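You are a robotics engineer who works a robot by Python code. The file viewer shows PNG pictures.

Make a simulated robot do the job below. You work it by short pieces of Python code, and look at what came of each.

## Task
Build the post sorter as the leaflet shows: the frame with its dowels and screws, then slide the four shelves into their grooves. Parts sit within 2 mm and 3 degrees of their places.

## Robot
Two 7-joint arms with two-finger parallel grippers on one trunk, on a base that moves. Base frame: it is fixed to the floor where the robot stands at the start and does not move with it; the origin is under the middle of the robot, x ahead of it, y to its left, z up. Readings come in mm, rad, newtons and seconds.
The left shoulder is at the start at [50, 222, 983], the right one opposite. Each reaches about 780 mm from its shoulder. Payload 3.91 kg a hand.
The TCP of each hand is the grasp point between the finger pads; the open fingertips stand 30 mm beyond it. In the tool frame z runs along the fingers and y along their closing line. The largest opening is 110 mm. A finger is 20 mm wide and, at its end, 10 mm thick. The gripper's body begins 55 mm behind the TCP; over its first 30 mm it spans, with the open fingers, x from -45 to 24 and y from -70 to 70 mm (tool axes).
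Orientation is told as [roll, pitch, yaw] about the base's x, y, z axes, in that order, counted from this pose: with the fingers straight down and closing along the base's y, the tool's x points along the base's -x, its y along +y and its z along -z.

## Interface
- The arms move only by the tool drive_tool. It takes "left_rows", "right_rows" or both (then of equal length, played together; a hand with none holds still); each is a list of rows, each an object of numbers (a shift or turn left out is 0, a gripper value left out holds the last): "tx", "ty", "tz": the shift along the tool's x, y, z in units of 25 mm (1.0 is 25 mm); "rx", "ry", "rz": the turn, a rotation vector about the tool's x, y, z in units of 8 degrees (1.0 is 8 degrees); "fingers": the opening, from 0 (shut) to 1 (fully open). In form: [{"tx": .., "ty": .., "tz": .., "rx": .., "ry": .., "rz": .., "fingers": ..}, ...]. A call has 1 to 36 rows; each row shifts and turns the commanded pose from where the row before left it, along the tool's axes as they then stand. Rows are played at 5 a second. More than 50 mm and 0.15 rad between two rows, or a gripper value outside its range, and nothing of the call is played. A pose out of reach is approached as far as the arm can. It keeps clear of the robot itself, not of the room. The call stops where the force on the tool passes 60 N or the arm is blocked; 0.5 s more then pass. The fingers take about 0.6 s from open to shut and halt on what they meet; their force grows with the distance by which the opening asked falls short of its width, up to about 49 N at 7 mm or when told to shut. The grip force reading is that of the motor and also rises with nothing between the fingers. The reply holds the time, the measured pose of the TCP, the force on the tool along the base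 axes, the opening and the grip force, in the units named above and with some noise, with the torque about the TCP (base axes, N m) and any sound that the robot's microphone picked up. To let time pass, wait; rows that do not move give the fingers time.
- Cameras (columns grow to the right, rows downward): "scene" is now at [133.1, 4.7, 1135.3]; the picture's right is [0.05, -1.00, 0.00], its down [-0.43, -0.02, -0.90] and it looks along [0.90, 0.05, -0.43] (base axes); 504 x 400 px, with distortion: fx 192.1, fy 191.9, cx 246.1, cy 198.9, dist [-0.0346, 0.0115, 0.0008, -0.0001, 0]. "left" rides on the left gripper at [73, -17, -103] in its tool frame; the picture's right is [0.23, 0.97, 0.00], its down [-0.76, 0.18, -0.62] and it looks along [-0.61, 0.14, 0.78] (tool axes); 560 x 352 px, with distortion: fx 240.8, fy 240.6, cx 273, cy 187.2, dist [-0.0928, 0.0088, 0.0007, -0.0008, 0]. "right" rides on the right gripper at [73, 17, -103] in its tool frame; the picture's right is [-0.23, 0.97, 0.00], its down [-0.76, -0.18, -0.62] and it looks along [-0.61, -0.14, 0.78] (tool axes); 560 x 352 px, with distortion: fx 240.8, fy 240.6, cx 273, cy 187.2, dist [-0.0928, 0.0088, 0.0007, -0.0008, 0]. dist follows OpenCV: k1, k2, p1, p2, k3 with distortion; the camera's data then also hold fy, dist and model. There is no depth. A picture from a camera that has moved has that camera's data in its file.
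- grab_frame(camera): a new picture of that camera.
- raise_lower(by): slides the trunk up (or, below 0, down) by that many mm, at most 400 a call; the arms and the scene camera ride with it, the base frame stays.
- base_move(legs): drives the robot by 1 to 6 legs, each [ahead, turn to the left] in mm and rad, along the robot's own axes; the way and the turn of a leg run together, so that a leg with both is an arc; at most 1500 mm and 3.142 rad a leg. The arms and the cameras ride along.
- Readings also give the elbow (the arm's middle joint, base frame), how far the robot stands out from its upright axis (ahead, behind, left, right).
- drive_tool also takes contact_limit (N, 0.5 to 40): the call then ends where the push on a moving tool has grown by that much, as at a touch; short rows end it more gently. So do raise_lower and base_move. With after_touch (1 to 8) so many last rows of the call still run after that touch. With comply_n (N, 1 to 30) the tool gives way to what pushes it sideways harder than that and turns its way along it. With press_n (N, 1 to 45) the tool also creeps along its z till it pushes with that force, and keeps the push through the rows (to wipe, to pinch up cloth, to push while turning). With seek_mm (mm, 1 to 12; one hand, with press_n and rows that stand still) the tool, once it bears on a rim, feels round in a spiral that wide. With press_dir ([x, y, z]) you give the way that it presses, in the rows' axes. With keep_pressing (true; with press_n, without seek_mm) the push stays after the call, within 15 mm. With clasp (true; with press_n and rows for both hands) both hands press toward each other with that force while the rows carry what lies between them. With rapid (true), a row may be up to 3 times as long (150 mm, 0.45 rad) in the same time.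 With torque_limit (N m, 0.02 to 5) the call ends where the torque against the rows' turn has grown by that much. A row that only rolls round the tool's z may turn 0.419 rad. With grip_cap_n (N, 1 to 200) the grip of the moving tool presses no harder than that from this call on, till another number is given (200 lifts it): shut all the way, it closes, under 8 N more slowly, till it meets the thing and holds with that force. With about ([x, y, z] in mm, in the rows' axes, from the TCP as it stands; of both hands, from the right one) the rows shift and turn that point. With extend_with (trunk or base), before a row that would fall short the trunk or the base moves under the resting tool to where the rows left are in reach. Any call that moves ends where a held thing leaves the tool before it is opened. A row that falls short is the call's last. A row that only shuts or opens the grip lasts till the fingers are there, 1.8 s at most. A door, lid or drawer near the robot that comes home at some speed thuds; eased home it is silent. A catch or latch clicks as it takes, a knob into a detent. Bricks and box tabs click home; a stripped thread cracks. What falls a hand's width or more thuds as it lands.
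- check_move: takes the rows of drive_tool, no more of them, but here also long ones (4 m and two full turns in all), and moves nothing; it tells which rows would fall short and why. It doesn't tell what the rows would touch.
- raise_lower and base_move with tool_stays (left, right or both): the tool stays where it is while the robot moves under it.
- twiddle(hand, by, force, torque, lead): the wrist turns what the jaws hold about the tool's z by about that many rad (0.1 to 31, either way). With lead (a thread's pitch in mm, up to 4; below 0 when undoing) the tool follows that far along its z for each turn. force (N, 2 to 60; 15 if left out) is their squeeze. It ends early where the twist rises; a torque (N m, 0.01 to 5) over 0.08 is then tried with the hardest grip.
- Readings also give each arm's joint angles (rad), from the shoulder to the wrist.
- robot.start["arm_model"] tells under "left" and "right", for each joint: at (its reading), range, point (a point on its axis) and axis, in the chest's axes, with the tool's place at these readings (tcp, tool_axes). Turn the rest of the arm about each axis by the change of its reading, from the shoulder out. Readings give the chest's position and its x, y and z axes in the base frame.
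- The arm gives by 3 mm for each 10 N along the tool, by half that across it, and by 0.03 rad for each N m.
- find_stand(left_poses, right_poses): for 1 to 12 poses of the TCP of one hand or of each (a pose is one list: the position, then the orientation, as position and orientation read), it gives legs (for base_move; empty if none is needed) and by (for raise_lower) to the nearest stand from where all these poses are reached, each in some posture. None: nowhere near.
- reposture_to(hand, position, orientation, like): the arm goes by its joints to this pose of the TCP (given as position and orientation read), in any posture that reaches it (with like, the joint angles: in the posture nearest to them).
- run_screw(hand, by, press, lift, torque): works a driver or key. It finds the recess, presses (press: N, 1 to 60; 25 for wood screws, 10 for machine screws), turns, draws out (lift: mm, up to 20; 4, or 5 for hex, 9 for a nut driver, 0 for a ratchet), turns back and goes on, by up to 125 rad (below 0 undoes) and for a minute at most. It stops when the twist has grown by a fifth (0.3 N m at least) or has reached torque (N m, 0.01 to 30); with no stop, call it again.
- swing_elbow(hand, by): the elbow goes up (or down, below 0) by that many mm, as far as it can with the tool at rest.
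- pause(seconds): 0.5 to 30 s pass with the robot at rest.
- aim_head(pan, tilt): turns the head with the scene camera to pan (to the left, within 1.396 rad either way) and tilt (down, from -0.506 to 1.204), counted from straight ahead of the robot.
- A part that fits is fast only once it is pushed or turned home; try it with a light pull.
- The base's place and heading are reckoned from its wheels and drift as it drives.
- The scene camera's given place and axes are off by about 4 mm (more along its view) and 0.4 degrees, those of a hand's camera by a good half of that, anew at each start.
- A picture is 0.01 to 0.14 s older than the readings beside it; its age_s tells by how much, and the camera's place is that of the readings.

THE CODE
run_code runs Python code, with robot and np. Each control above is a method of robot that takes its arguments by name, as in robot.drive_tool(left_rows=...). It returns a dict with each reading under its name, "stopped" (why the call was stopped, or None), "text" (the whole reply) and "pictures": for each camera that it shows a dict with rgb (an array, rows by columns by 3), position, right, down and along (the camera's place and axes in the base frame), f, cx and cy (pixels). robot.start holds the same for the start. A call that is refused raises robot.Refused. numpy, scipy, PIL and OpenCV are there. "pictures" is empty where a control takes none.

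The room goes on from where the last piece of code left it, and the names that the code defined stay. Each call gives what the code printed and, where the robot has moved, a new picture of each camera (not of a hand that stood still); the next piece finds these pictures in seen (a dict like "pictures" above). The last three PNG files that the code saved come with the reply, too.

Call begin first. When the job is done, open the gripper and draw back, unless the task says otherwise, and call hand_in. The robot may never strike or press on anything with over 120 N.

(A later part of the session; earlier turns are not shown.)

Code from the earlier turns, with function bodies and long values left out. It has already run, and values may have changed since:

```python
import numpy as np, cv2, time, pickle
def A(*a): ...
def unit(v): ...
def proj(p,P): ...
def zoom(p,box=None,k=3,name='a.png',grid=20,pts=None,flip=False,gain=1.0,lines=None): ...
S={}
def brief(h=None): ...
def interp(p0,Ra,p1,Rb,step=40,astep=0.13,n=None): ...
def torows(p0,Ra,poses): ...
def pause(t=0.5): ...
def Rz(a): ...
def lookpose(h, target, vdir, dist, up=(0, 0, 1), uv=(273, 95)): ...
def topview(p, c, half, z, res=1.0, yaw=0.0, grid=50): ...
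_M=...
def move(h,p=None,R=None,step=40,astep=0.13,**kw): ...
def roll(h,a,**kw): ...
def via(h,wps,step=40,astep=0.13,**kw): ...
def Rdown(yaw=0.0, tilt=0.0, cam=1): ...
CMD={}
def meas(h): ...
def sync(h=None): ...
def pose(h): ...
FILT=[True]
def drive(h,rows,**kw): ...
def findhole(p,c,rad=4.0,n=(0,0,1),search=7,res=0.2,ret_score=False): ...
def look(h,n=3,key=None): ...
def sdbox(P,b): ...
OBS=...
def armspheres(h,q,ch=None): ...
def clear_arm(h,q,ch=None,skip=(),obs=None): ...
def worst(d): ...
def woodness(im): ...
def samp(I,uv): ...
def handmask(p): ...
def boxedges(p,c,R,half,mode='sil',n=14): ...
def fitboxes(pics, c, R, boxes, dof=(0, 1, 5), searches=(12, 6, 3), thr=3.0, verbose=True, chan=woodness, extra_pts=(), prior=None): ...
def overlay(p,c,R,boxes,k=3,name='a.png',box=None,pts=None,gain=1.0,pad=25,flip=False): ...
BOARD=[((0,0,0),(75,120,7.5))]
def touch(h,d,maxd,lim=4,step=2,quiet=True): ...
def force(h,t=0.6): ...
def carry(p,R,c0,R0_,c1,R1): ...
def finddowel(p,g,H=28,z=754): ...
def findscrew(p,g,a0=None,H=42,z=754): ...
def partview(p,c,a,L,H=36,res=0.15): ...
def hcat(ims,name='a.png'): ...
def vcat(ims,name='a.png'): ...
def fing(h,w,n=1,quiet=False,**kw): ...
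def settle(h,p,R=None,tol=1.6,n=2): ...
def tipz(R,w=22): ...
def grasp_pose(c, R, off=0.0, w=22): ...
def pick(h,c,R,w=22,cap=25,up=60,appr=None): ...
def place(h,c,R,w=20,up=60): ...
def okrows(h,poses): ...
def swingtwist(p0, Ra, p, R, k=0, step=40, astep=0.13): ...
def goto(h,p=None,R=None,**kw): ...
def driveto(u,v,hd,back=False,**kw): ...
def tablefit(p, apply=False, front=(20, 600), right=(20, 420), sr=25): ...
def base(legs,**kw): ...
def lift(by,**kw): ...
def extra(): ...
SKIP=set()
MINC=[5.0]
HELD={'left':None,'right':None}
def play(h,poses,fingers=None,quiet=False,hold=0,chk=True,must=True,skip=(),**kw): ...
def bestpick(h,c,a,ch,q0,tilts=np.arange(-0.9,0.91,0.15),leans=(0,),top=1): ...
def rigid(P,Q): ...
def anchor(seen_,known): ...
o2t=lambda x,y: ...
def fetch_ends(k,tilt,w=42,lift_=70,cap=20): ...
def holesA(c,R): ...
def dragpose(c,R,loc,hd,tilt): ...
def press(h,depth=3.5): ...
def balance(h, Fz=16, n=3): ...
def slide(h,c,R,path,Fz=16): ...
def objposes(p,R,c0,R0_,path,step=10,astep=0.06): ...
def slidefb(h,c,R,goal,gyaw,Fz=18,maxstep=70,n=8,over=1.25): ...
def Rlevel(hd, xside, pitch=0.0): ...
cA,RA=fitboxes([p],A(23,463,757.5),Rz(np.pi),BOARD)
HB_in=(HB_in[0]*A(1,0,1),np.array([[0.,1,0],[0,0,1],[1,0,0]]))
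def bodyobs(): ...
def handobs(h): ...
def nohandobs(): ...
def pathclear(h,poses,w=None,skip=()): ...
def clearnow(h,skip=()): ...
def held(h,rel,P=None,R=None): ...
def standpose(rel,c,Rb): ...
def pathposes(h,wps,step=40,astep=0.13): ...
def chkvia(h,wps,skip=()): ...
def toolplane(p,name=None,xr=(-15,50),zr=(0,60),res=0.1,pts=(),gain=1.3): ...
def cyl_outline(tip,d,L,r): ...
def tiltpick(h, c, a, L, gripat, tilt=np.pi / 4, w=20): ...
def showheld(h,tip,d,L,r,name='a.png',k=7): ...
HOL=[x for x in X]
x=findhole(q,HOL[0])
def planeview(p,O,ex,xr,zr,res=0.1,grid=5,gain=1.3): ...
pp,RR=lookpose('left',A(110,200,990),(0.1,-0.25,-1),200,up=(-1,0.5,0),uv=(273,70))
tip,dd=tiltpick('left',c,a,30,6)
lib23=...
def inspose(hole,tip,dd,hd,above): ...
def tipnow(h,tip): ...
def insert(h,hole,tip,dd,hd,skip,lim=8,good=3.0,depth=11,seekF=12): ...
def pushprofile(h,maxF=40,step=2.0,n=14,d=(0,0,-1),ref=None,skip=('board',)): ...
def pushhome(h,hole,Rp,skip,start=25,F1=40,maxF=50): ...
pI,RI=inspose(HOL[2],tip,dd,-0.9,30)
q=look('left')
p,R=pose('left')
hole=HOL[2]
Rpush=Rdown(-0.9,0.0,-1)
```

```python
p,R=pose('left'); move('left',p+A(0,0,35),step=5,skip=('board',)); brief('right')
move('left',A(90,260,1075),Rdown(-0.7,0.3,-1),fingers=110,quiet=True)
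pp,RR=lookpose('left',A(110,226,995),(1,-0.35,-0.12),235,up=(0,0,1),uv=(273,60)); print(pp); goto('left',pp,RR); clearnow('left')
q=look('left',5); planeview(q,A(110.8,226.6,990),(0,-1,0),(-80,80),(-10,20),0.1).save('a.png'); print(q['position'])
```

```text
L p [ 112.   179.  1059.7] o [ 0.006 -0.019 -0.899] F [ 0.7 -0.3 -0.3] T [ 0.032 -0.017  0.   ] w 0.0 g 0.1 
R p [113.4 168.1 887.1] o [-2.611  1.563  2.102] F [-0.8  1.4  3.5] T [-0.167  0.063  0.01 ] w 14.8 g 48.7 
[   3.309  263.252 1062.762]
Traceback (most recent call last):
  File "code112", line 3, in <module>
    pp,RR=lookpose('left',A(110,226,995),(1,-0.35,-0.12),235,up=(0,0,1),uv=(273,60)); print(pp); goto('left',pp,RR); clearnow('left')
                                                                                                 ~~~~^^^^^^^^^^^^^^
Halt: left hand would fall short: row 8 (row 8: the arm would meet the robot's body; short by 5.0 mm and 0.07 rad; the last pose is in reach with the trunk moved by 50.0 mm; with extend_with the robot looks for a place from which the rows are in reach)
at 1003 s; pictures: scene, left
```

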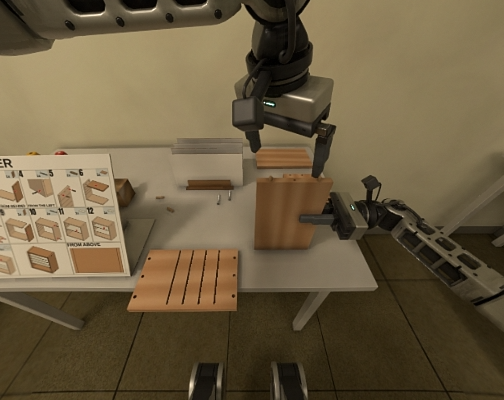

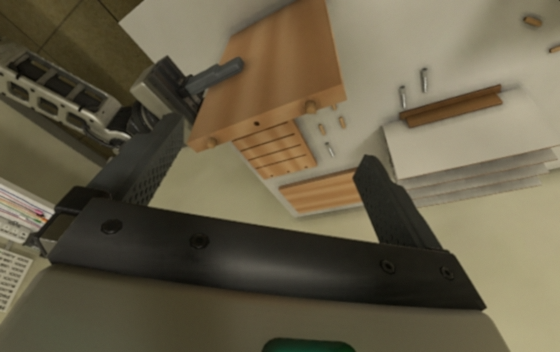

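```python
goto('left',A(70,250,1035),Rdown(-0.6,0.8,-1)); clearnow('left')
q=look('left',5); print(q['position'])
Xm=findhole(q,A(112,226,990),2.5); print(Xm)
ims=[]
for dv in(48,-48):
    h_=A(112.5,226+dv,990); ims.append(planeview(q,h_,unit(np.cross(h_-q['position'],(0,0,1))),(-18,18),(-10,16),0.06))
hcat(ims)
```

```text
L p [  71.4  251.3 1034. ] o [-0.003 -0.798 -0.6  ] F [-1.2 -0.5 -0.3] T [ 0.02   0.002 -0.01 ] w 110.2 g 0.0 
left hand ('board', 15.8) arm ('board', 191.8) elbow [  -5.  610. 1232.] [2.086, 0.288, -1.721, 2.161, -1.977, 1.108, -1.655]
[ -40.101  305.454 1053.219]
[110.743 226.844 990.   ]
at 1004 s; pictures: scene, right, left, a.png
```

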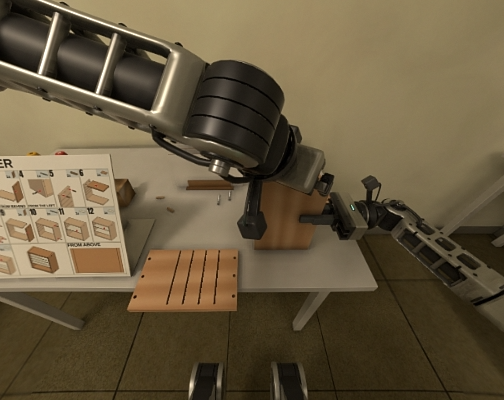

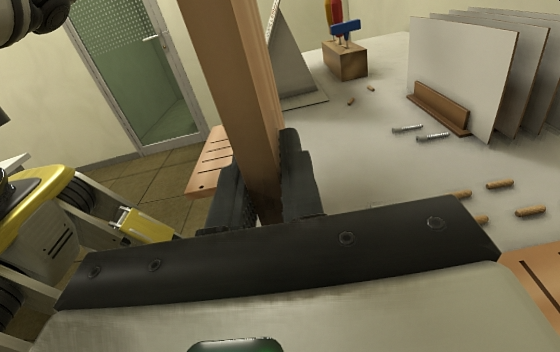

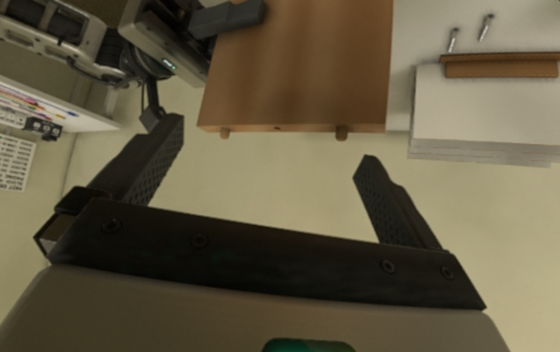

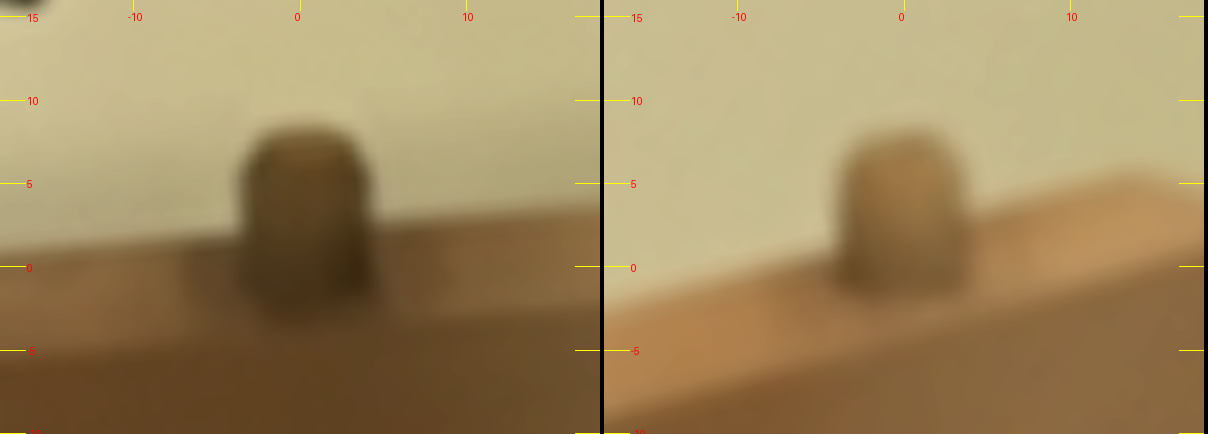

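```python
goto('left',A(70,380,1060),Rdown(-0.5,0.5,-1),quiet=True); roll('left',-np.pi*0.85,quiet=True)
goto('left',A(60,465,960),Rdown(0,0.1)); clearnow('left'); p=look('left')
cA,RA=fitboxes([p],cA,RA,BOARD); del OBS['A']
pg,Rg=A(cA[0]+35,cA[1],795),Rdown(0,0)
chkvia('left',[(pg,Rg),(pg+A(100,0,0),Rg),(A(125,460,795),Rdown(0,0)),(A(125,460,795),Rdown(-1.7,0))])
move('left',pg+A(0,0,40),Rg,quiet=True); move('left',pg+A(0,0,10),Rg,step=20); press('left',5)
cA,RA=slidefb('left',cA,RA,(115,460),np.pi,n=2,Fz=14,maxstep=100,over=1.0); clearnow('left')
```

```text
L p [ 60.1 465.8 959.7] o [ 0.003  0.095 -3.14 ] F [-0.4  0.3  0. ] T [ 0.019  0.012 -0.02 ] w 110.2 g 0.1 
left hand ('leaf', 94.1) arm ('leaf', 192.8) elbow [ -62.  725. 1224.] [2.201, 0.724, -2.072, 2.154, -1.299, 1.255, 1.285]
fit [ 22.7 464.1 757.5] rot [ 0.     0.    -3.123] n 44 med 0.09 sd [0.07 0.13 0.1 ]
23 (('board', 60.5, 22), ('leaf', 61.1, 7)) every row is in reach
L p [ 57.  464.2 803.9] o [-0.003 -0.005 -3.141] F [-0.  -0.5 -0.8] T [-0.033  0.027 -0.02 ] w 110.2 g 0.1 
touch [ 58.  464.  794.6] F [-0.2 -0.4  0.4] T [-0.01  -0.001 -0.01 ]
pressing [-1.5  1.1 12. ] [ 0.072 -0.013  0.06 ]
press [-2.4  1.2 12.4] tx -0.08
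fit [110.3 458.1 757.5] rot [0.    0.    3.141] n 18 med 0.08 sd [0.06 0.11 0.09]
press [-4.3  0.9 15.3] tx -0.0
fit [115.6 460.1 757.5] rot [0.   0.   3.14] n 18 med 0.13 sd [0.07 0.12 0.1 ]
left hand ('leaf', 92.1) arm ('leaf', 61.9) elbow [  11.  672. 1116.] [1.705, 0.513, -2.115, 1.625, -1.466, 1.089, 1.028]
at 1020 s; pictures: scene, right, left
```

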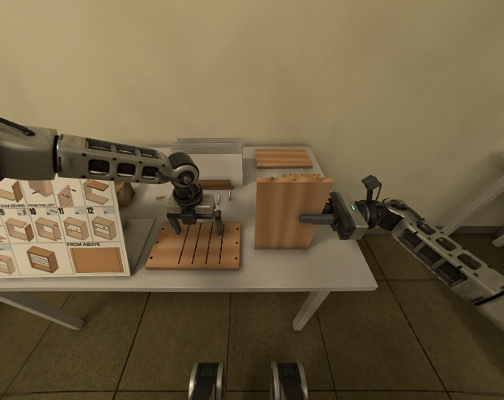

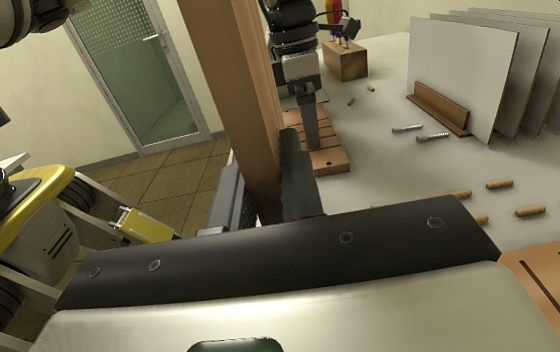

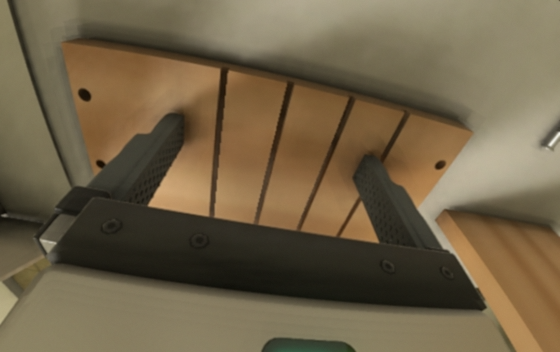

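```python
import inspect, glob, os, time
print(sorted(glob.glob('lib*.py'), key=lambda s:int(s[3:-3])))
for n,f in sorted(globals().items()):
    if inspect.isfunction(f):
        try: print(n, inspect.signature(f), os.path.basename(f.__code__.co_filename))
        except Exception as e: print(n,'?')
brief()
```

```text
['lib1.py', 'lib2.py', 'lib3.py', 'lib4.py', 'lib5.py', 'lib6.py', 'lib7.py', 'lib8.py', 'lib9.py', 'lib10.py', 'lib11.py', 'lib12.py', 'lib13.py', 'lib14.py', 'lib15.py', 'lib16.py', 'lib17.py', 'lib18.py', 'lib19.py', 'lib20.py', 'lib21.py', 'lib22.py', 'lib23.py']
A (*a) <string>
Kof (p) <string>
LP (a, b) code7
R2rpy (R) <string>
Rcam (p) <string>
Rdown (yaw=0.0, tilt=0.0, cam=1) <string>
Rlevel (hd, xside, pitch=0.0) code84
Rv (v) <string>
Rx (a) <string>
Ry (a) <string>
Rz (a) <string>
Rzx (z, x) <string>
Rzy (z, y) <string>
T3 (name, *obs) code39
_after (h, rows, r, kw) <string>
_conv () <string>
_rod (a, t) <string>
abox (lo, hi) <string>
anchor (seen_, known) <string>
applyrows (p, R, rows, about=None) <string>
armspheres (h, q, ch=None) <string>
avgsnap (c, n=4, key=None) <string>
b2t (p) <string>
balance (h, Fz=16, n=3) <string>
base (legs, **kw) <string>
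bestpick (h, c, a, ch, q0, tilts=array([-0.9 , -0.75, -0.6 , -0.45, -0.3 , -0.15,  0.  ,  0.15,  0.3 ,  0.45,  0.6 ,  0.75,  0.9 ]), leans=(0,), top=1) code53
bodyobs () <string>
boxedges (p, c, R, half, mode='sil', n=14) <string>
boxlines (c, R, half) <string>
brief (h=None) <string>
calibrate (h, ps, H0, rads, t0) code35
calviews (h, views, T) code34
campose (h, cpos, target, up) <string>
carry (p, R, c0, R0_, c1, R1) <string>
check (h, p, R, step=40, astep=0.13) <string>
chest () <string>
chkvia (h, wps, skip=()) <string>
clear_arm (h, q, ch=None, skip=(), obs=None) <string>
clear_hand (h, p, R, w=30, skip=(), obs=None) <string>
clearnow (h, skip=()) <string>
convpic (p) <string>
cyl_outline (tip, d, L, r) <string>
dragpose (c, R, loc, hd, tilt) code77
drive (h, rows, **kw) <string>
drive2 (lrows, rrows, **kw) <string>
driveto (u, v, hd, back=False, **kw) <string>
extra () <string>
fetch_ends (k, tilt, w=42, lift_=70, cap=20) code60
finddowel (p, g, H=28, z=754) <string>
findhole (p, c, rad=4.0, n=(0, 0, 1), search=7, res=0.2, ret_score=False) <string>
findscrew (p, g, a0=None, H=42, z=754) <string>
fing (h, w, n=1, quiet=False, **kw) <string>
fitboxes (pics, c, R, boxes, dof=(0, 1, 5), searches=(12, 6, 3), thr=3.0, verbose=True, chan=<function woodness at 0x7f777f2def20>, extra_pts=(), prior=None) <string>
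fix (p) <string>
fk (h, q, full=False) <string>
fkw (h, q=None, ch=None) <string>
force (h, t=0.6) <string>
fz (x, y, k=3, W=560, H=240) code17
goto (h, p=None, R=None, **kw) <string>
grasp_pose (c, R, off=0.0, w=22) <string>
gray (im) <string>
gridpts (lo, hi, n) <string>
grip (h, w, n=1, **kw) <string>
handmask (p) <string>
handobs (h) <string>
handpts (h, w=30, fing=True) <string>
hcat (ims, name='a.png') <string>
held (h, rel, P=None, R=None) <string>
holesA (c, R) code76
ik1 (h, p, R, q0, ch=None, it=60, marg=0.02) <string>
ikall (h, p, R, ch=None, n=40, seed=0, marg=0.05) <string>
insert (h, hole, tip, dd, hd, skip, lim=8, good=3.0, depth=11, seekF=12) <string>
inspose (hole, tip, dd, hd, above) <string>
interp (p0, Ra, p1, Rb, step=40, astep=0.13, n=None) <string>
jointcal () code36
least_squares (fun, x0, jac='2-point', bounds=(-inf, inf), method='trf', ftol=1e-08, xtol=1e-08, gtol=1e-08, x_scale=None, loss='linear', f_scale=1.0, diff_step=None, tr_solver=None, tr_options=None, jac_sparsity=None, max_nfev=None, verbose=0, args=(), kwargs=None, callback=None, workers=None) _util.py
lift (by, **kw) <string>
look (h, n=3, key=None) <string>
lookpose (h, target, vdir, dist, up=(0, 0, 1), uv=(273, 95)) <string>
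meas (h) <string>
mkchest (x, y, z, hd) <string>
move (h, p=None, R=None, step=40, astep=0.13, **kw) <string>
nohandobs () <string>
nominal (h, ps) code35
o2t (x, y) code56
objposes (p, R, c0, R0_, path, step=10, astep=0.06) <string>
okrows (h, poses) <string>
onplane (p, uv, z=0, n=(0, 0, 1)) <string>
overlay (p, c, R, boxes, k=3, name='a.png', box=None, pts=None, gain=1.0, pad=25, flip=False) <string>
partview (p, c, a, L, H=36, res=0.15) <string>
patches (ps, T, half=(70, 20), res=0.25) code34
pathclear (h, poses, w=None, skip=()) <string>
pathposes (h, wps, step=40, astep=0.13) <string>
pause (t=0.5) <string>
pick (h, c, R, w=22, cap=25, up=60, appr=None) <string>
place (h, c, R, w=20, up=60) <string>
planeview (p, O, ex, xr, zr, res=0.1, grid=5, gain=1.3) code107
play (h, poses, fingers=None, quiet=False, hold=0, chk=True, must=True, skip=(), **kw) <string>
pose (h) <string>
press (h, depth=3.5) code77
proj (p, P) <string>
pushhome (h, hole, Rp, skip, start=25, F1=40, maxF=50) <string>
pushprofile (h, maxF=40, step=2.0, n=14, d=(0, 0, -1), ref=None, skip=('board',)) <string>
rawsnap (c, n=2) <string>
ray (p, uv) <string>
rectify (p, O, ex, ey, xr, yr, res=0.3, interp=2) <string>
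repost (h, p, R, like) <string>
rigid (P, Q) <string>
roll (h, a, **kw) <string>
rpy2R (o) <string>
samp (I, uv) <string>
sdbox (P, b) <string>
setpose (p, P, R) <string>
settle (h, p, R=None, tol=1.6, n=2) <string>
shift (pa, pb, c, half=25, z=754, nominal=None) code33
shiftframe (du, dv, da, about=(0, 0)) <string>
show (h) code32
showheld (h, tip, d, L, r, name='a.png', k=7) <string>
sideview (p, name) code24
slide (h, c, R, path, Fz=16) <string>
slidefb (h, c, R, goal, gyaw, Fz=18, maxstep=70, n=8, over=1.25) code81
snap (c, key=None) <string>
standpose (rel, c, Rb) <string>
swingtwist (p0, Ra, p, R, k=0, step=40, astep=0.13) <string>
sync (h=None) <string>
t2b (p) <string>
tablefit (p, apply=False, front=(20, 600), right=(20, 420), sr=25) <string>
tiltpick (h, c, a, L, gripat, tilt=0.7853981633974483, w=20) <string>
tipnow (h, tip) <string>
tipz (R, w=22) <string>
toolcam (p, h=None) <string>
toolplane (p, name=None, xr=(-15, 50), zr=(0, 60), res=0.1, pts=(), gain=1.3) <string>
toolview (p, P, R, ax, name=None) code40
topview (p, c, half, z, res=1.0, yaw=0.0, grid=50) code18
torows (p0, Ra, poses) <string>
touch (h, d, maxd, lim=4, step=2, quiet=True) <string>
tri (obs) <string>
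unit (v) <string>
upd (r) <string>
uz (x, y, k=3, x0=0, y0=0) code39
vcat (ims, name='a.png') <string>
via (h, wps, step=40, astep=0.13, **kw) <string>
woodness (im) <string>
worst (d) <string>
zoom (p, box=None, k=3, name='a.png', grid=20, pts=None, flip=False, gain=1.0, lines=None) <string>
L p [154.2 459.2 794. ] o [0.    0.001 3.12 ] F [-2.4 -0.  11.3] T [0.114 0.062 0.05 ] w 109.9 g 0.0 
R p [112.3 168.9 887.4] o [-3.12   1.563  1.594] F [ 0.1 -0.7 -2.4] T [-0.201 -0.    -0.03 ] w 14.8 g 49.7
at 1020 s; pictures: none, as the robot has not moved
```

```python
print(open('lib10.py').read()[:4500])
for k,b in OBS.items(): print(k,b if not isinstance(b,tuple) else [np.round(x,0).tolist() if np.ndim(x)<2 else 'R' for x in b])
print(HELD['left'],None if HELD['right'] is None else HELD['right'].shape,SKIP)
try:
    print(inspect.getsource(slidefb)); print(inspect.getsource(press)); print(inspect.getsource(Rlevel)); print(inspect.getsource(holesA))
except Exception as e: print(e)
print({h:(_M[h]['lo'],_M[h]['hi']) for h in _M})
```

```text
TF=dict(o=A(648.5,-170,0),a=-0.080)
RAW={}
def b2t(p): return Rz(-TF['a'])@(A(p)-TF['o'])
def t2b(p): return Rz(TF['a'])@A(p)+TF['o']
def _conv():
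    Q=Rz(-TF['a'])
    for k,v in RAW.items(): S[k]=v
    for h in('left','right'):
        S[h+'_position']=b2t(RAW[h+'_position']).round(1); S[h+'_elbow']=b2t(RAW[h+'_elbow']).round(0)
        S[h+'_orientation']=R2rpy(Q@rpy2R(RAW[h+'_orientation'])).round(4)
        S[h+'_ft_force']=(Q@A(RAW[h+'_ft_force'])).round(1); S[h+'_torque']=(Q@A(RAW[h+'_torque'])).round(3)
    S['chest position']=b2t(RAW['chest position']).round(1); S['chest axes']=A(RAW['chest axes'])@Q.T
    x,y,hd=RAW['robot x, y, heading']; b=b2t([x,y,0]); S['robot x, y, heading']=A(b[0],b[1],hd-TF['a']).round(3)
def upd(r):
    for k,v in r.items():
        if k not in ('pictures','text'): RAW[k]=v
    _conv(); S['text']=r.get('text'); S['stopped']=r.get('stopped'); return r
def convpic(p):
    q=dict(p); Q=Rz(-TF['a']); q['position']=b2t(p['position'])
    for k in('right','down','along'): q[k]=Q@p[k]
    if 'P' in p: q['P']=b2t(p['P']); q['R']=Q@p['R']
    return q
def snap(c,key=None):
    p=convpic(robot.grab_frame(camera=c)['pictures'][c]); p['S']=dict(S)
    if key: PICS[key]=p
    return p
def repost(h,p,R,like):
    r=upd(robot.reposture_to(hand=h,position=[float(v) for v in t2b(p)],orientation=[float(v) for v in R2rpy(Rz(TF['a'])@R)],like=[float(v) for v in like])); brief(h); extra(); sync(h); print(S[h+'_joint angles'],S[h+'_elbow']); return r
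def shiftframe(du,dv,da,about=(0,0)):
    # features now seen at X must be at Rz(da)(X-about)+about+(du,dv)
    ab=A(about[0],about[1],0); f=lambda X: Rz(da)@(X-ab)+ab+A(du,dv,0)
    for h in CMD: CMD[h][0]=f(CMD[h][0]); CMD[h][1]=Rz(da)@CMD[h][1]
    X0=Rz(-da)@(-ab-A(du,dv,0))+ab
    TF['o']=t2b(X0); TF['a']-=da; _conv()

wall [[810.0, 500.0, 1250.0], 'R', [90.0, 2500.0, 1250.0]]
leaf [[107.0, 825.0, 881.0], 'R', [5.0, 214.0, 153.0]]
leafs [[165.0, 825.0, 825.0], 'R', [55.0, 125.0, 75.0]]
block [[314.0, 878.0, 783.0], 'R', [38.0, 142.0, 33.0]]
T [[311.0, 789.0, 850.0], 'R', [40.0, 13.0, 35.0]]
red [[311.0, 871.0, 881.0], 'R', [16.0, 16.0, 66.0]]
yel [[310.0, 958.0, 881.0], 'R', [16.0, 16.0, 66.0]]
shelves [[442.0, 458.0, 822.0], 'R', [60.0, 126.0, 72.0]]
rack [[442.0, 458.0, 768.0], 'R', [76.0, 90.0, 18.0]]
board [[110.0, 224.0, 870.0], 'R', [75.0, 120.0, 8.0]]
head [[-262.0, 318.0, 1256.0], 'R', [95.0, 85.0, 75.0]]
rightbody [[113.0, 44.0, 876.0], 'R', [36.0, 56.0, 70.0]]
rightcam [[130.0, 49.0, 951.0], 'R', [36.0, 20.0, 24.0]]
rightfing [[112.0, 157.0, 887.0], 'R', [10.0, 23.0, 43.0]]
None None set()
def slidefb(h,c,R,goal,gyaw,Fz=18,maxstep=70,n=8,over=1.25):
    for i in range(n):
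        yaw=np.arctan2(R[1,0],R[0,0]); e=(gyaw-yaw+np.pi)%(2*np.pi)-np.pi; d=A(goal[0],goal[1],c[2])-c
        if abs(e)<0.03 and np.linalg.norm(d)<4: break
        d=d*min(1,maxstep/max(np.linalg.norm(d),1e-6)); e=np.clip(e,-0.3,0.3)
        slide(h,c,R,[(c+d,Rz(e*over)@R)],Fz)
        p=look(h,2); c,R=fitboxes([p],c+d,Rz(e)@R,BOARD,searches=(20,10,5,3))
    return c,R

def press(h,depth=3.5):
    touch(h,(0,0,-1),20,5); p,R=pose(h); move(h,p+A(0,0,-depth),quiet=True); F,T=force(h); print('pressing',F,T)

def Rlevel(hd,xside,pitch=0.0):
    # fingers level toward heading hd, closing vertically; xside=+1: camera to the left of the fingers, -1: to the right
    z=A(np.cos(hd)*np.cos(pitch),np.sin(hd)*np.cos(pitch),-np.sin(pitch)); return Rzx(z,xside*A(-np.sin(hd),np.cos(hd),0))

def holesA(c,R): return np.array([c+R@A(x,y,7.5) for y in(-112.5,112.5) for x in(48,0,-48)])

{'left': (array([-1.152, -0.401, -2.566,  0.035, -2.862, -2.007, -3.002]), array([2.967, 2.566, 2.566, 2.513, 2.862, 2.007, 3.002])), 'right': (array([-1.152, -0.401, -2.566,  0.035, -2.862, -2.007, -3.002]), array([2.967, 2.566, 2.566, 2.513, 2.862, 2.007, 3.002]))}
at 1020 s; pictures: none, as the robot has not moved
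```

```python
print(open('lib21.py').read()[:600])
ps=look('scene',2); pl=look('left',2); pr=look('right',2)
zoom(ps,None,k=2,name='a.png',grid=50); vcat([pl['rgb'],pr['rgb']],'b.png')
print(S['left_joint angles'],S['right_joint angles'],S['chest position'],S['robot x, y, heading'],S['left_elbow'],S['right_elbow'])
print(S['text'])
```

```text
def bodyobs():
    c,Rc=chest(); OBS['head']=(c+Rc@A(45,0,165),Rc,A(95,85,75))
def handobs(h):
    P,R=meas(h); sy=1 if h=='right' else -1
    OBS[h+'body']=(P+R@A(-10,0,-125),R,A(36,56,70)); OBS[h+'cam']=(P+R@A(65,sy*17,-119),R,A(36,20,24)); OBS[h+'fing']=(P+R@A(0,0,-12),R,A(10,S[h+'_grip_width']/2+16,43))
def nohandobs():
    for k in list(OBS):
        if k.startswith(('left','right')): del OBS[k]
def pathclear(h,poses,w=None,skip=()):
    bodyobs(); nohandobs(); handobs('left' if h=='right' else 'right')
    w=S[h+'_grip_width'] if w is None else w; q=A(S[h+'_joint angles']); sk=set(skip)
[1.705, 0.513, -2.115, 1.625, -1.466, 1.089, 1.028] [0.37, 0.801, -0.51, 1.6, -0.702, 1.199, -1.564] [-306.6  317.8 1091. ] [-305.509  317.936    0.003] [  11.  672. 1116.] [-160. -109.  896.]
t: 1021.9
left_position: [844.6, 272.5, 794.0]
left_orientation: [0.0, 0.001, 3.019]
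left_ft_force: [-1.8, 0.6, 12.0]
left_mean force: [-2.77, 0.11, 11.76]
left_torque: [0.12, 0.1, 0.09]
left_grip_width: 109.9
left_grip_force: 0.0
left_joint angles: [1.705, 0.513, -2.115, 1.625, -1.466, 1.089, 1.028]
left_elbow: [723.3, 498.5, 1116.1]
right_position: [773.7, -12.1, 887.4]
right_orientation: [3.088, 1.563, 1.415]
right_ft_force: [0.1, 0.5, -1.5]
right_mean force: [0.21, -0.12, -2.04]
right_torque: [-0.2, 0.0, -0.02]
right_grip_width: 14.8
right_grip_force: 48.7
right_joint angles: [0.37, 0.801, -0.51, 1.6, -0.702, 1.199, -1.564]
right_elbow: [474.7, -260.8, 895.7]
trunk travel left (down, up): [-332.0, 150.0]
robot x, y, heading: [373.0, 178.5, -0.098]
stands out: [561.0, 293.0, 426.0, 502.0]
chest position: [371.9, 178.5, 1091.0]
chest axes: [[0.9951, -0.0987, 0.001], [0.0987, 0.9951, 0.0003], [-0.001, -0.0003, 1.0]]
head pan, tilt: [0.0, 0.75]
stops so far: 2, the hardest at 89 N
at 1022 s; pictures: scene, right, a.png, b.png
```

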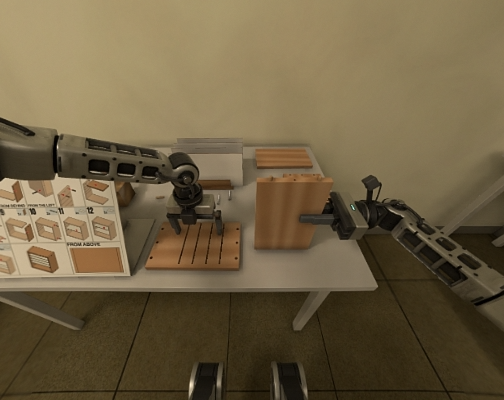

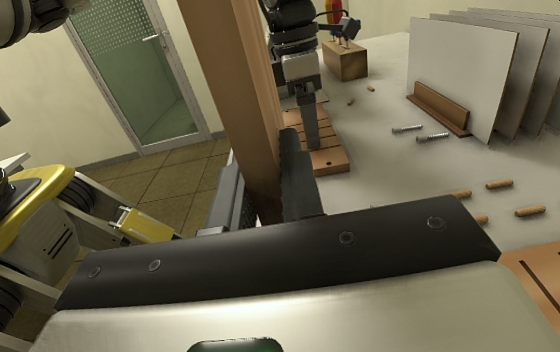

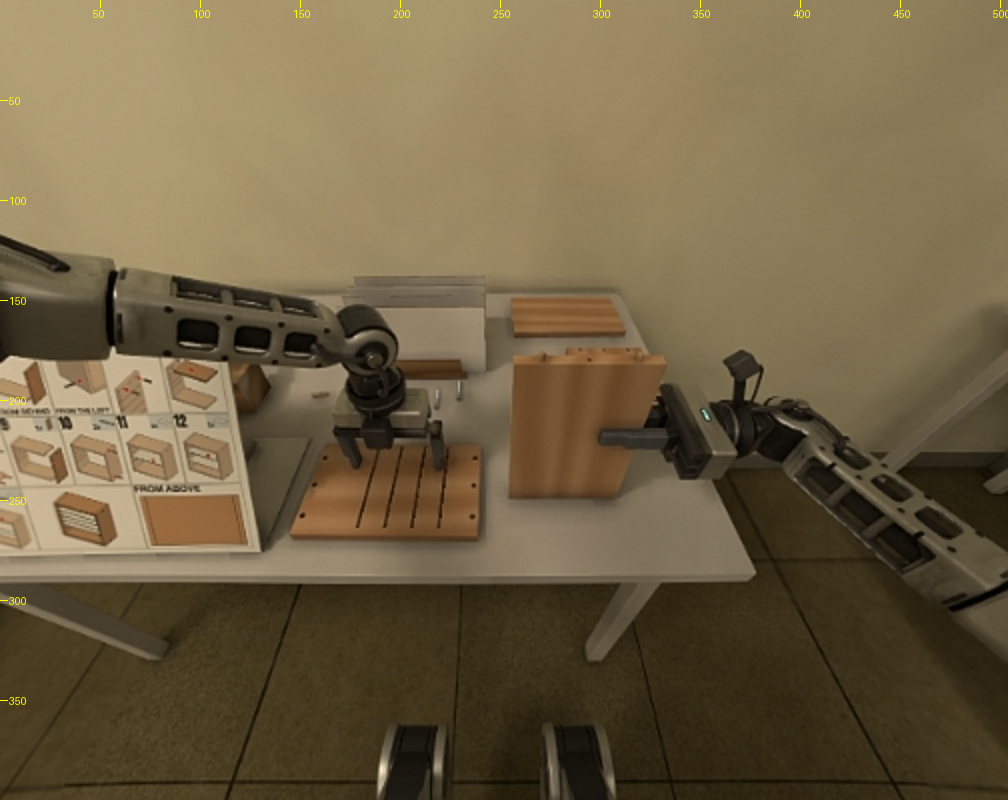

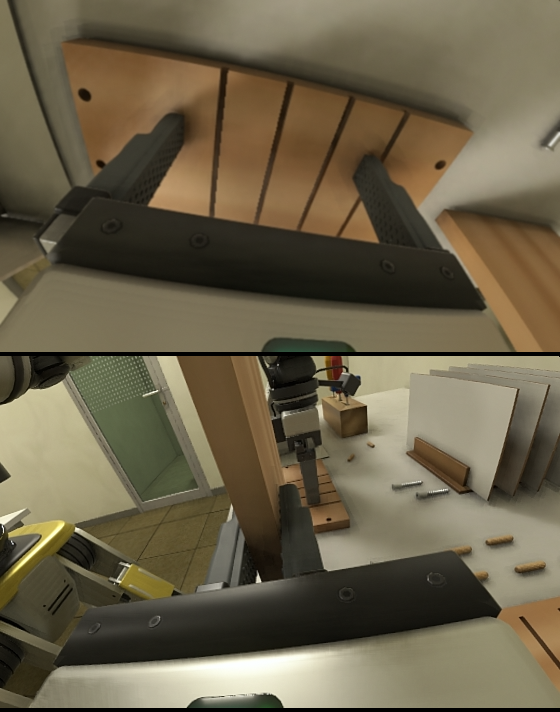

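```python
p,R=pose('left'); print(p,cA,RA.round(3))
move('left',A(p[0],p[1],830),quiet=True)
q=look('left',2); cA,RA=fitboxes([q],cA,RA,BOARD)
yaw=np.arctan2(RA[1,0],RA[0,0]); print(yaw)
Rg=Rdown(yaw-np.pi,0,1); print(Rg.round(2),R.round(2))
move('left',A(cA[0],cA[1],803),Rg,quiet=True)
press('left',4.5)
p,R=pose('left')
print(okrows('left',objposes(p,R,cA,RA,[(cA,Rz(-2.0)@RA)],10,0.12)))
print(S['left_joint angles'])
```

```text
[154.988 461.149 789.6  ] [115.578 460.104 757.5  ] [[-1.    -0.002  0.   ]
 [ 0.002 -1.     0.   ]
 [ 0.     0.     1.   ]]
fit [115.9 460.6 757.5] rot [0.    0.    3.139] n 21 med 0.15 sd [0.07 0.14 0.1 ]
3.138761549276438
[[ 1. -0.  0.]
 [-0. -1.  0.]
 [ 0.  0. -1.]] [[ 1.   -0.02 -0.  ]
 [-0.02 -1.    0.  ]
 [-0.   -0.   -1.  ]]
touch [115.5 461.4 796.4] F [-0.1  0.1  0.9] T [-0.02  -0.002 -0.01 ]
pressing [-2.1  3.  11.9] [-0.028  0.078  0.01 ]
(True, 'every row is in reach')
[1.751, 0.565, -2.157, 1.805, -1.525, 1.061, 1.176]
at 1027 s; pictures: scene, right, left
```

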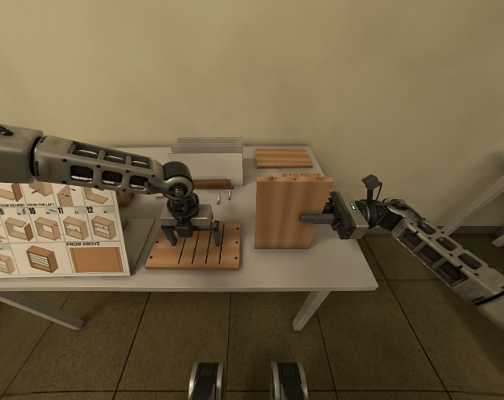

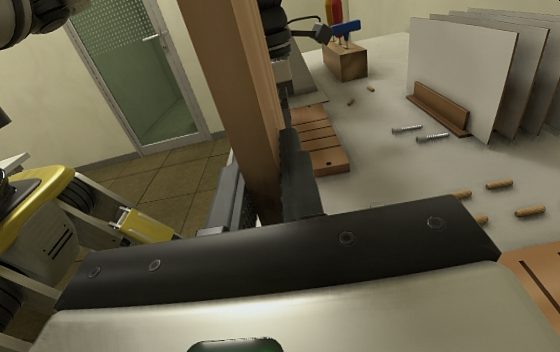

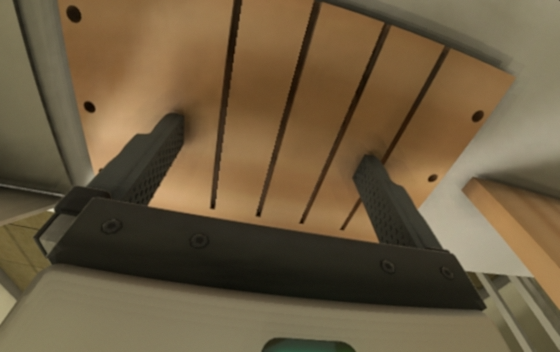

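```python
cA,RA=slidefb('left',cA,RA,(112,458),np.pi/2,Fz=20,n=3,over=1.1)
brief('left')
```

```text
press [-3.1  3.6 18.6] tx 0.11
fit [114.8 455.7 757.5] rot [0.    0.    2.868] n 17 med 0.21 sd [0.12 0.1  0.18]
press [-2.1  1.6 18.6] tx -0.08
fit [115.  456.3 757.5] rot [0.    0.    2.696] n 14 med 0.08 sd [0.23 0.08 0.22]
press [-0.1 -0.1 19.9] tx -0.11
fit [111.4 459.9 757.5] rot [0.  0.  2.4] n 15 med 0.18 sd [0.09 0.09 0.09]
L p [109.2 463.3 795.4] o [0.    0.002 2.164] F [-1.   0.5 18.8] T [0.028 0.214 0.29 ] w 110.0 g 0.0
at 1038 s; pictures: scene, right, left
```

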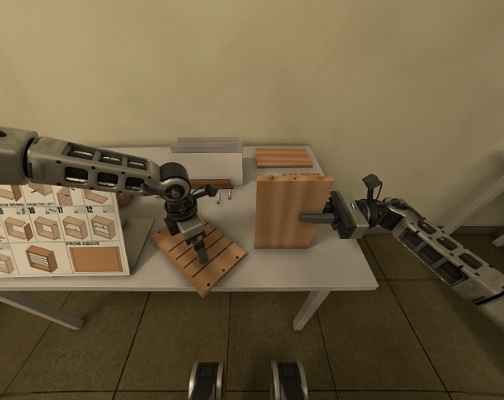

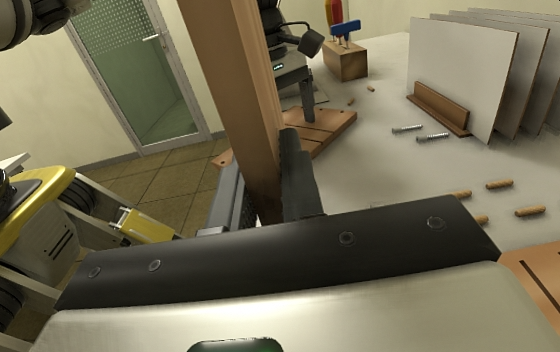

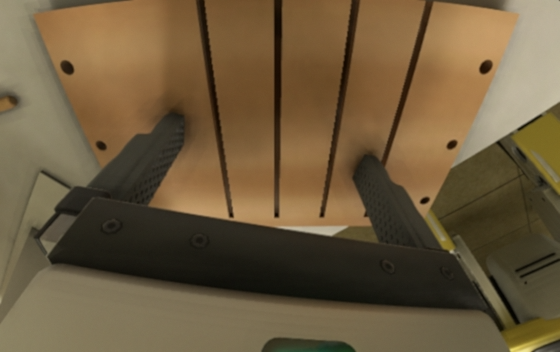

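```python
cA,RA=slidefb('left',cA,RA,(80,455),np.pi/2,Fz=20,n=6,over=1.1,maxstep=14)
brief('left'); print(S['left_joint angles'])
```

```text
press [ 0.3  1.9 18.9] tx -0.16
fit [ 98.5 454.8 757.5] rot [0.    0.    2.083] n 14 med 0.67 sd [0.18 0.26 0.25]
press [-1.   0.3 21. ] tx 0.01
fit [ 86.6 455.5 757.5] rot [0.    0.    1.766] n 15 med 0.23 sd [0.09 0.24 0.24]
press [ 1.3 -2.5 20. ] tx -0.07
fit [ 79.9 456.4 757.5] rot [0.    0.    1.552] n 15 med 0.11 sd [0.08 0.2  0.19]
L p [ 81.5 460.7 796. ] o [0.001 0.001 1.29 ] F [ 1.2 -0.6 18.8] T [-0.01  -0.001  0.48 ] w 109.9 g 0.1 
[1.749, 0.609, -2.164, 1.941, -1.609, 1.061, -0.555]
at 1047 s; pictures: scene, left
```

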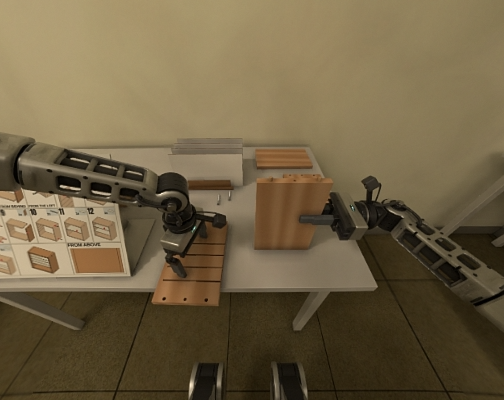

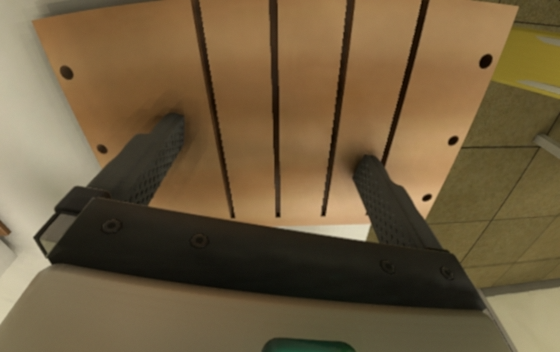

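```python
p,R=pose('left'); move('left',p+A(0,0,12),step=4,quiet=True); move('left',p+A(0,0,70),quiet=True)
HA=holesA(cA,RA); print(HA.round(1))
obs=[]
for k,(vd,up) in enumerate([((0,-0.05,-1),(1,0,0)),((0.25,-0.15,-1),(1,0,0))]):
    P,R=lookpose('left',HA[1],vd,215,up=(0,1,0) if k==0 else (0.5,1,0),uv=(273,110))
    print(P,R.round(2)); goto('left',P,R,quiet=True); q=look('left',3); obs.append(q)
    print([None if (x:=findhole(q,h_,4 if i!=1 else 3.5)) is None else x.round(1) for i,h_ in enumerate(HA[:3])])
zoom(q,None,k=2,pts=proj(q,HA))
```

```text
[[193.3 502.2 765. ]
 [192.4 454.2 765. ]
 [191.5 406.2 765. ]
 [-31.6 506.5 765. ]
 [-32.5 458.5 765. ]
 [-33.4 410.5 765. ]]
[192.514 492.418 855.342] [[-0.23 -0.97  0.  ]
 [-0.89  0.21 -0.4 ]
 [ 0.39 -0.09 -0.92]]
Traceback (most recent call last):
  File "code125", line 6, in <module>
    print(P,R.round(2)); goto('left',P,R,quiet=True); q=look('left',3); obs.append(q)
                         ~~~~^^^^^^^^^^^^^^^^^^^^^^^
Halt: clearance hand ('leaf', 10.3, 3) arm ('leaf', -5.9, 3)
at 1049 s; pictures: scene, right, left
```

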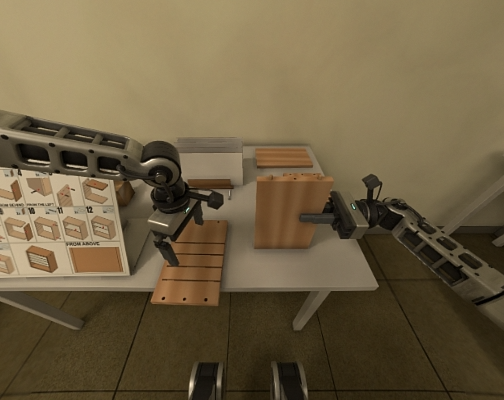

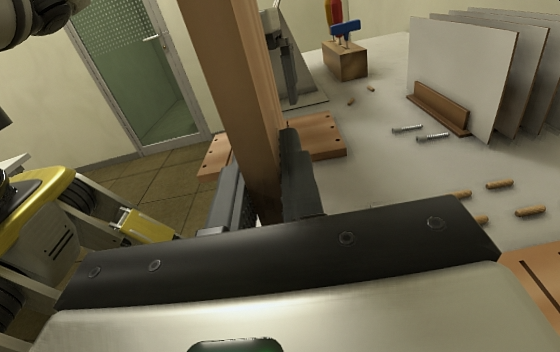

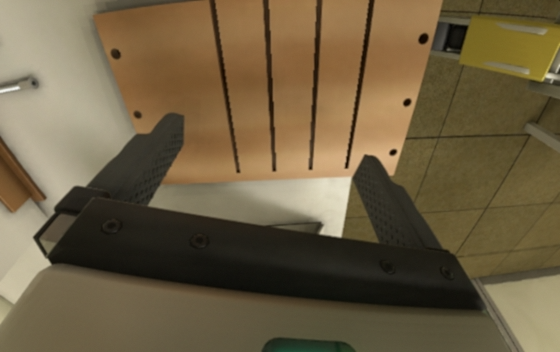

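```python
def seeholes(q,H,rads,search=7):
    X=[findhole(q,h_,r_,search=search) for h_,r_ in zip(H,rads)]
    print([None if x is None else x[:2].round(1).tolist() for x in X]); return X
p,R=pose('left')
move('left',A(185,505,850),R,quiet=True); q=look('left',3); X1=seeholes(q,HA[:3],(4,3.5,4))
c1,R1=fitboxes([q],cA,RA,BOARD)
move('left',A(110,470,850),Rdown(0,0,1),quiet=True); q2=look('left',3); X2=seeholes(q2,HA[:3],(4,3.5,4))
c2,R2=fitboxes([q2],cA,RA,BOARD)
vcat([zoom(q,None,k=1,pts=proj(q,HA),name=None),zoom(q2,None,k=1,pts=proj(q2,HA),name=None)])
```

```text
[[193.1, 503.2], [192.1, 455.2], None]
fit [ 79.7 457.6 757.5] rot [0.    0.    1.551] n 23 med 0.17 sd [0.1  0.1  0.14]
[None, None, [192.4, 406.3]]
fit [ 81.1 456.5 757.5] rot [0.    0.    1.551] n 22 med 0.11 sd [0.14 0.07 0.12]
at 1054 s; pictures: scene, right, left, a.png
```

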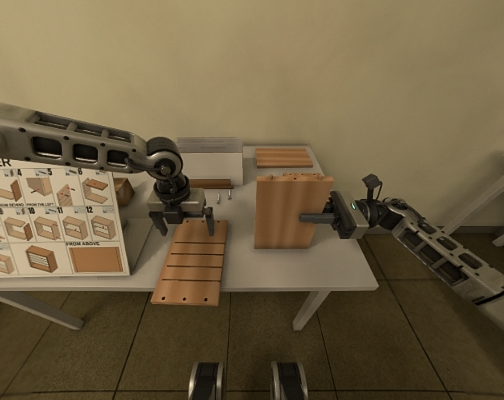

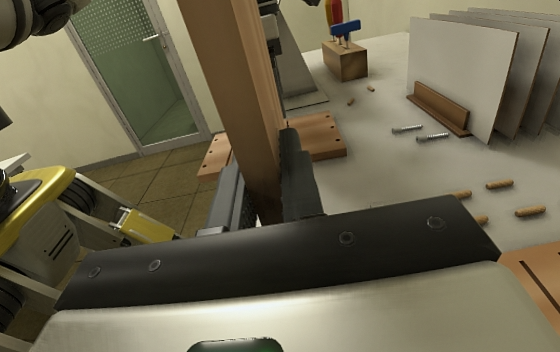

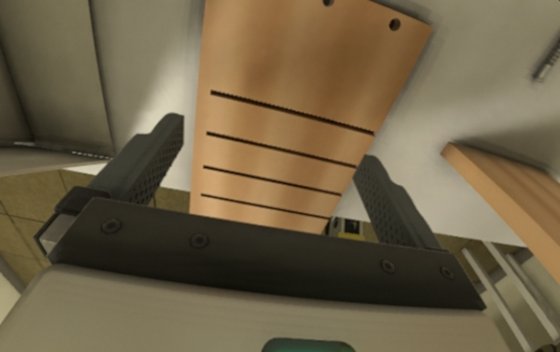

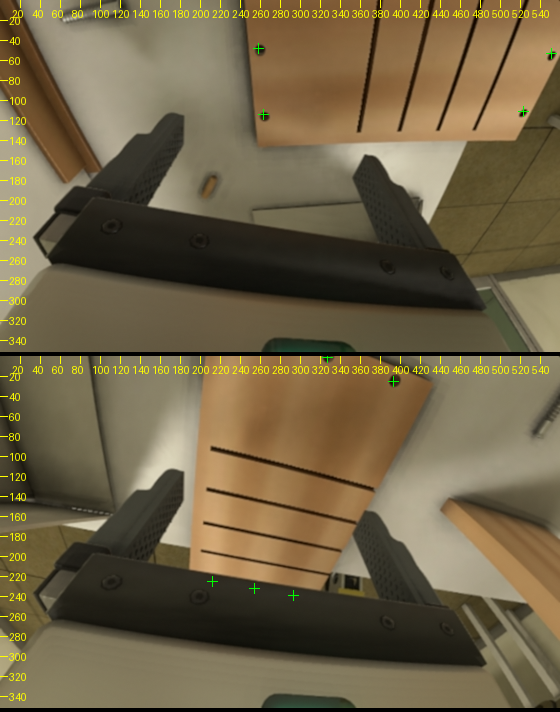

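```python
cA=A(80.3,456.9,757.5); RA=Rz(1.551); HA=holesA(cA,RA)
move('left',A(40,500,930),quiet=True)
src='''
def boxpts(c,R,half,n=(4,7,2)):
    g=np.stack(np.meshgrid(*[np.linspace(-1,1,k) for k in n]),-1).reshape(-1,3); return A(c)+(g*A(half))@R.T
def updboard(name='board',h='right',rel=None):
    c,R=held(h,rel or HB_in); OBS[name]=(c,R,A(75,120,8)); return c,R
'''
open('lib24.py','w').write(src); exec(src)
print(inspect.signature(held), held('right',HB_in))
HELD['right']=boxpts(HB_in[0],A(HB_in[1]),(75,128,7.5))
del OBS['board']
p,R=pose('right'); print(p,R.round(3))
MINC[0]=-15; move('right',p+A(0,0,20),step=5,quiet=True); MINC[0]=5
move('right',p+A(0,0,75))
p,R=pose('right'); n=12
print(pathclear('right',[(p,R@Rz(np.pi*(i+1)/n)) for i in range(n)]))
play('right',[(p,R@Rz(np.pi*(i+1)/24)) for i in range(24)])
print(S['right_joint angles'])
```

```text
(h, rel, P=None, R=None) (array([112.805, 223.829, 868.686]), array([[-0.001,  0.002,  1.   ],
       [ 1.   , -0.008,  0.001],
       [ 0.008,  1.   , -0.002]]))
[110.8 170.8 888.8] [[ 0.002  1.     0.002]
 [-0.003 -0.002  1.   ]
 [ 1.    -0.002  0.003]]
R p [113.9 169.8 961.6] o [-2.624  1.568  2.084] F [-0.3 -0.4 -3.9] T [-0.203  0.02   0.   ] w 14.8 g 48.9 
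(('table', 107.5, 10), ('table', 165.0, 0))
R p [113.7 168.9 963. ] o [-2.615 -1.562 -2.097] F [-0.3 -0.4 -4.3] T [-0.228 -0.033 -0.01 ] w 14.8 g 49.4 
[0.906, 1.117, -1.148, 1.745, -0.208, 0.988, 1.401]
at 1062 s; pictures: scene, right, left
```

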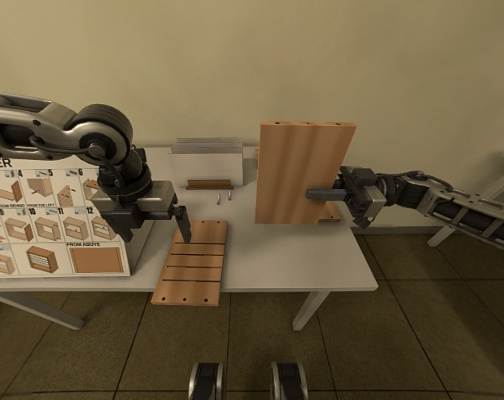

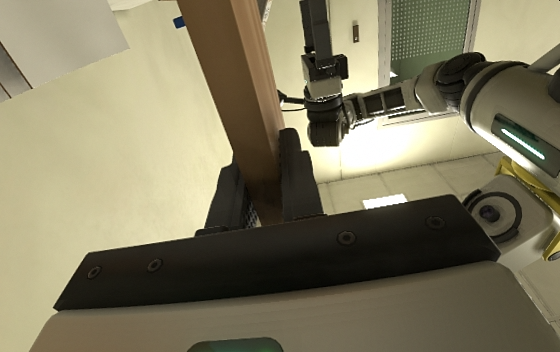

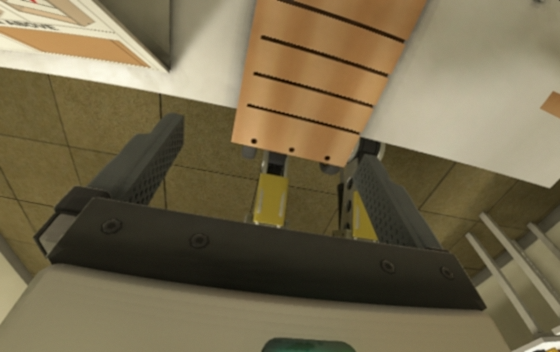

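```python
RB=np.stack([RA[:,0],A(0,0,-1),RA[:,1]],1); print(np.linalg.det(RB))
pB,RgB=standpose(HB_in,HA[1]+A(0,0,120),RB); print(pB,RgB.round(3))
OBS['A']=(cA,RA,A(75,120,7.5))
chkvia('right',[(A(pB[0],pB[1],960),RgB),(pB+A(0,0,25),RgB)])
via('right',[(A(pB[0],pB[1],960),RgB),(pB+A(0,0,25),RgB)],step=25)
print(S['right_joint angles'],S['right_elbow'])
updboard()
P,R=lookpose('left',HA[1]+A(0,0,10),(1,-0.1,-0.42),215,up=(0,0,1),uv=(273,85)); print(P,R.round(2))
Pp,tw=swingtwist(*pose('left'),P,R); print(tw,pathclear('left',Pp),okrows('left',Pp[:36]))
```

```text
1.0000000000000002
[191.684 399.403 865.169] [[ 0.   -1.    0.02]
 [ 0.    0.02  1.  ]
 [-1.    0.    0.  ]]
9 (('held:A', 17.0, 8), ('table', 102.2, 8)) every row is in reach
R p [191.  396.5 890. ] o [-2.941 -1.566 -1.786] F [ 0.4  0.4 -3.8] T [-0.223  0.018  0.01 ] w 14.8 g 49.1 
[0.977, 0.367, -1.283, 1.241, -0.387, 0.735, 1.374] [-16.   7. 934.]
[122.045 461.661 853.137] [[-0.58  0.24  0.78]
 [ 0.29  0.95 -0.08]
 [-0.77  0.18 -0.62]]
-2.812193988846789 (('board', 15.5, 18), ('A', 107.0, 22)) (False, 'left hand would fall short: row 19, 20, 21, 22, 23 (row 19: joint 5, 7 at its end (1 is at the shoulder); short by 6.0 mm and 0.14 rad; another posture of the arm reaches the last pose; with extend_with the robot looks for a place from which the rows are in reach)')
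at 1066 s; pictures: scene, right
```

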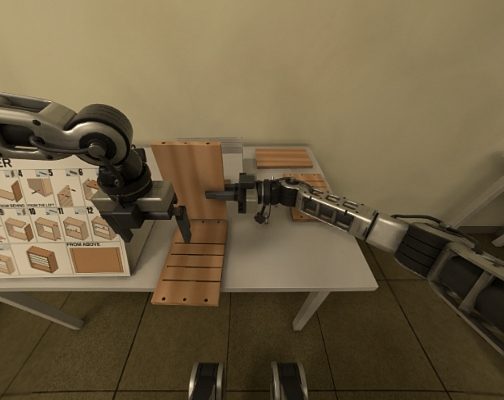

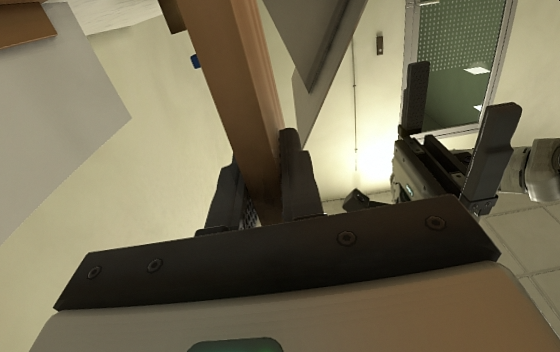

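```python
P,R=lookpose('left',HA[1]+A(0,0,10),(1,-0.1,-0.42),225,up=(0,0,1),uv=(273,85))
goto('left',P,R); print(S['left_joint angles'])
q=look('left',3)
def dowtips(c,R,end=1,out=8.3): return np.array([c+R@A(x,end*(120+out),0) for x in(48,-48)])
c,Rb=held('right',HB_in); print(c,dowtips(c,Rb).round(1),HA[:3].round(1))
overlay(q,c,Rb,BOARD,k=3,box=(130,0,430,160),pts=np.vstack([dowtips(c,Rb),HA[:3]]),flip=True,gain=1.2)
```

```text
L p [113.8 463.4 854.8] o [ 0.283 -0.87  -0.457] F [-0.7 -0.2 -0.8] T [-0.01  -0.001  0.01 ] w 110.0 g 0.1 
[1.963, 0.536, -2.52, 2.374, -2.868, 1.216, -1.119]
[192.027 451.58  909.694] [[192.8 500.2 781.6]
 [191.4 404.2 781.2]] [[193.7 502.7 765. ]
 [192.8 454.7 765. ]
 [191.8 406.7 765. ]]
at 1070 s; pictures: scene, right, left, a.png
```

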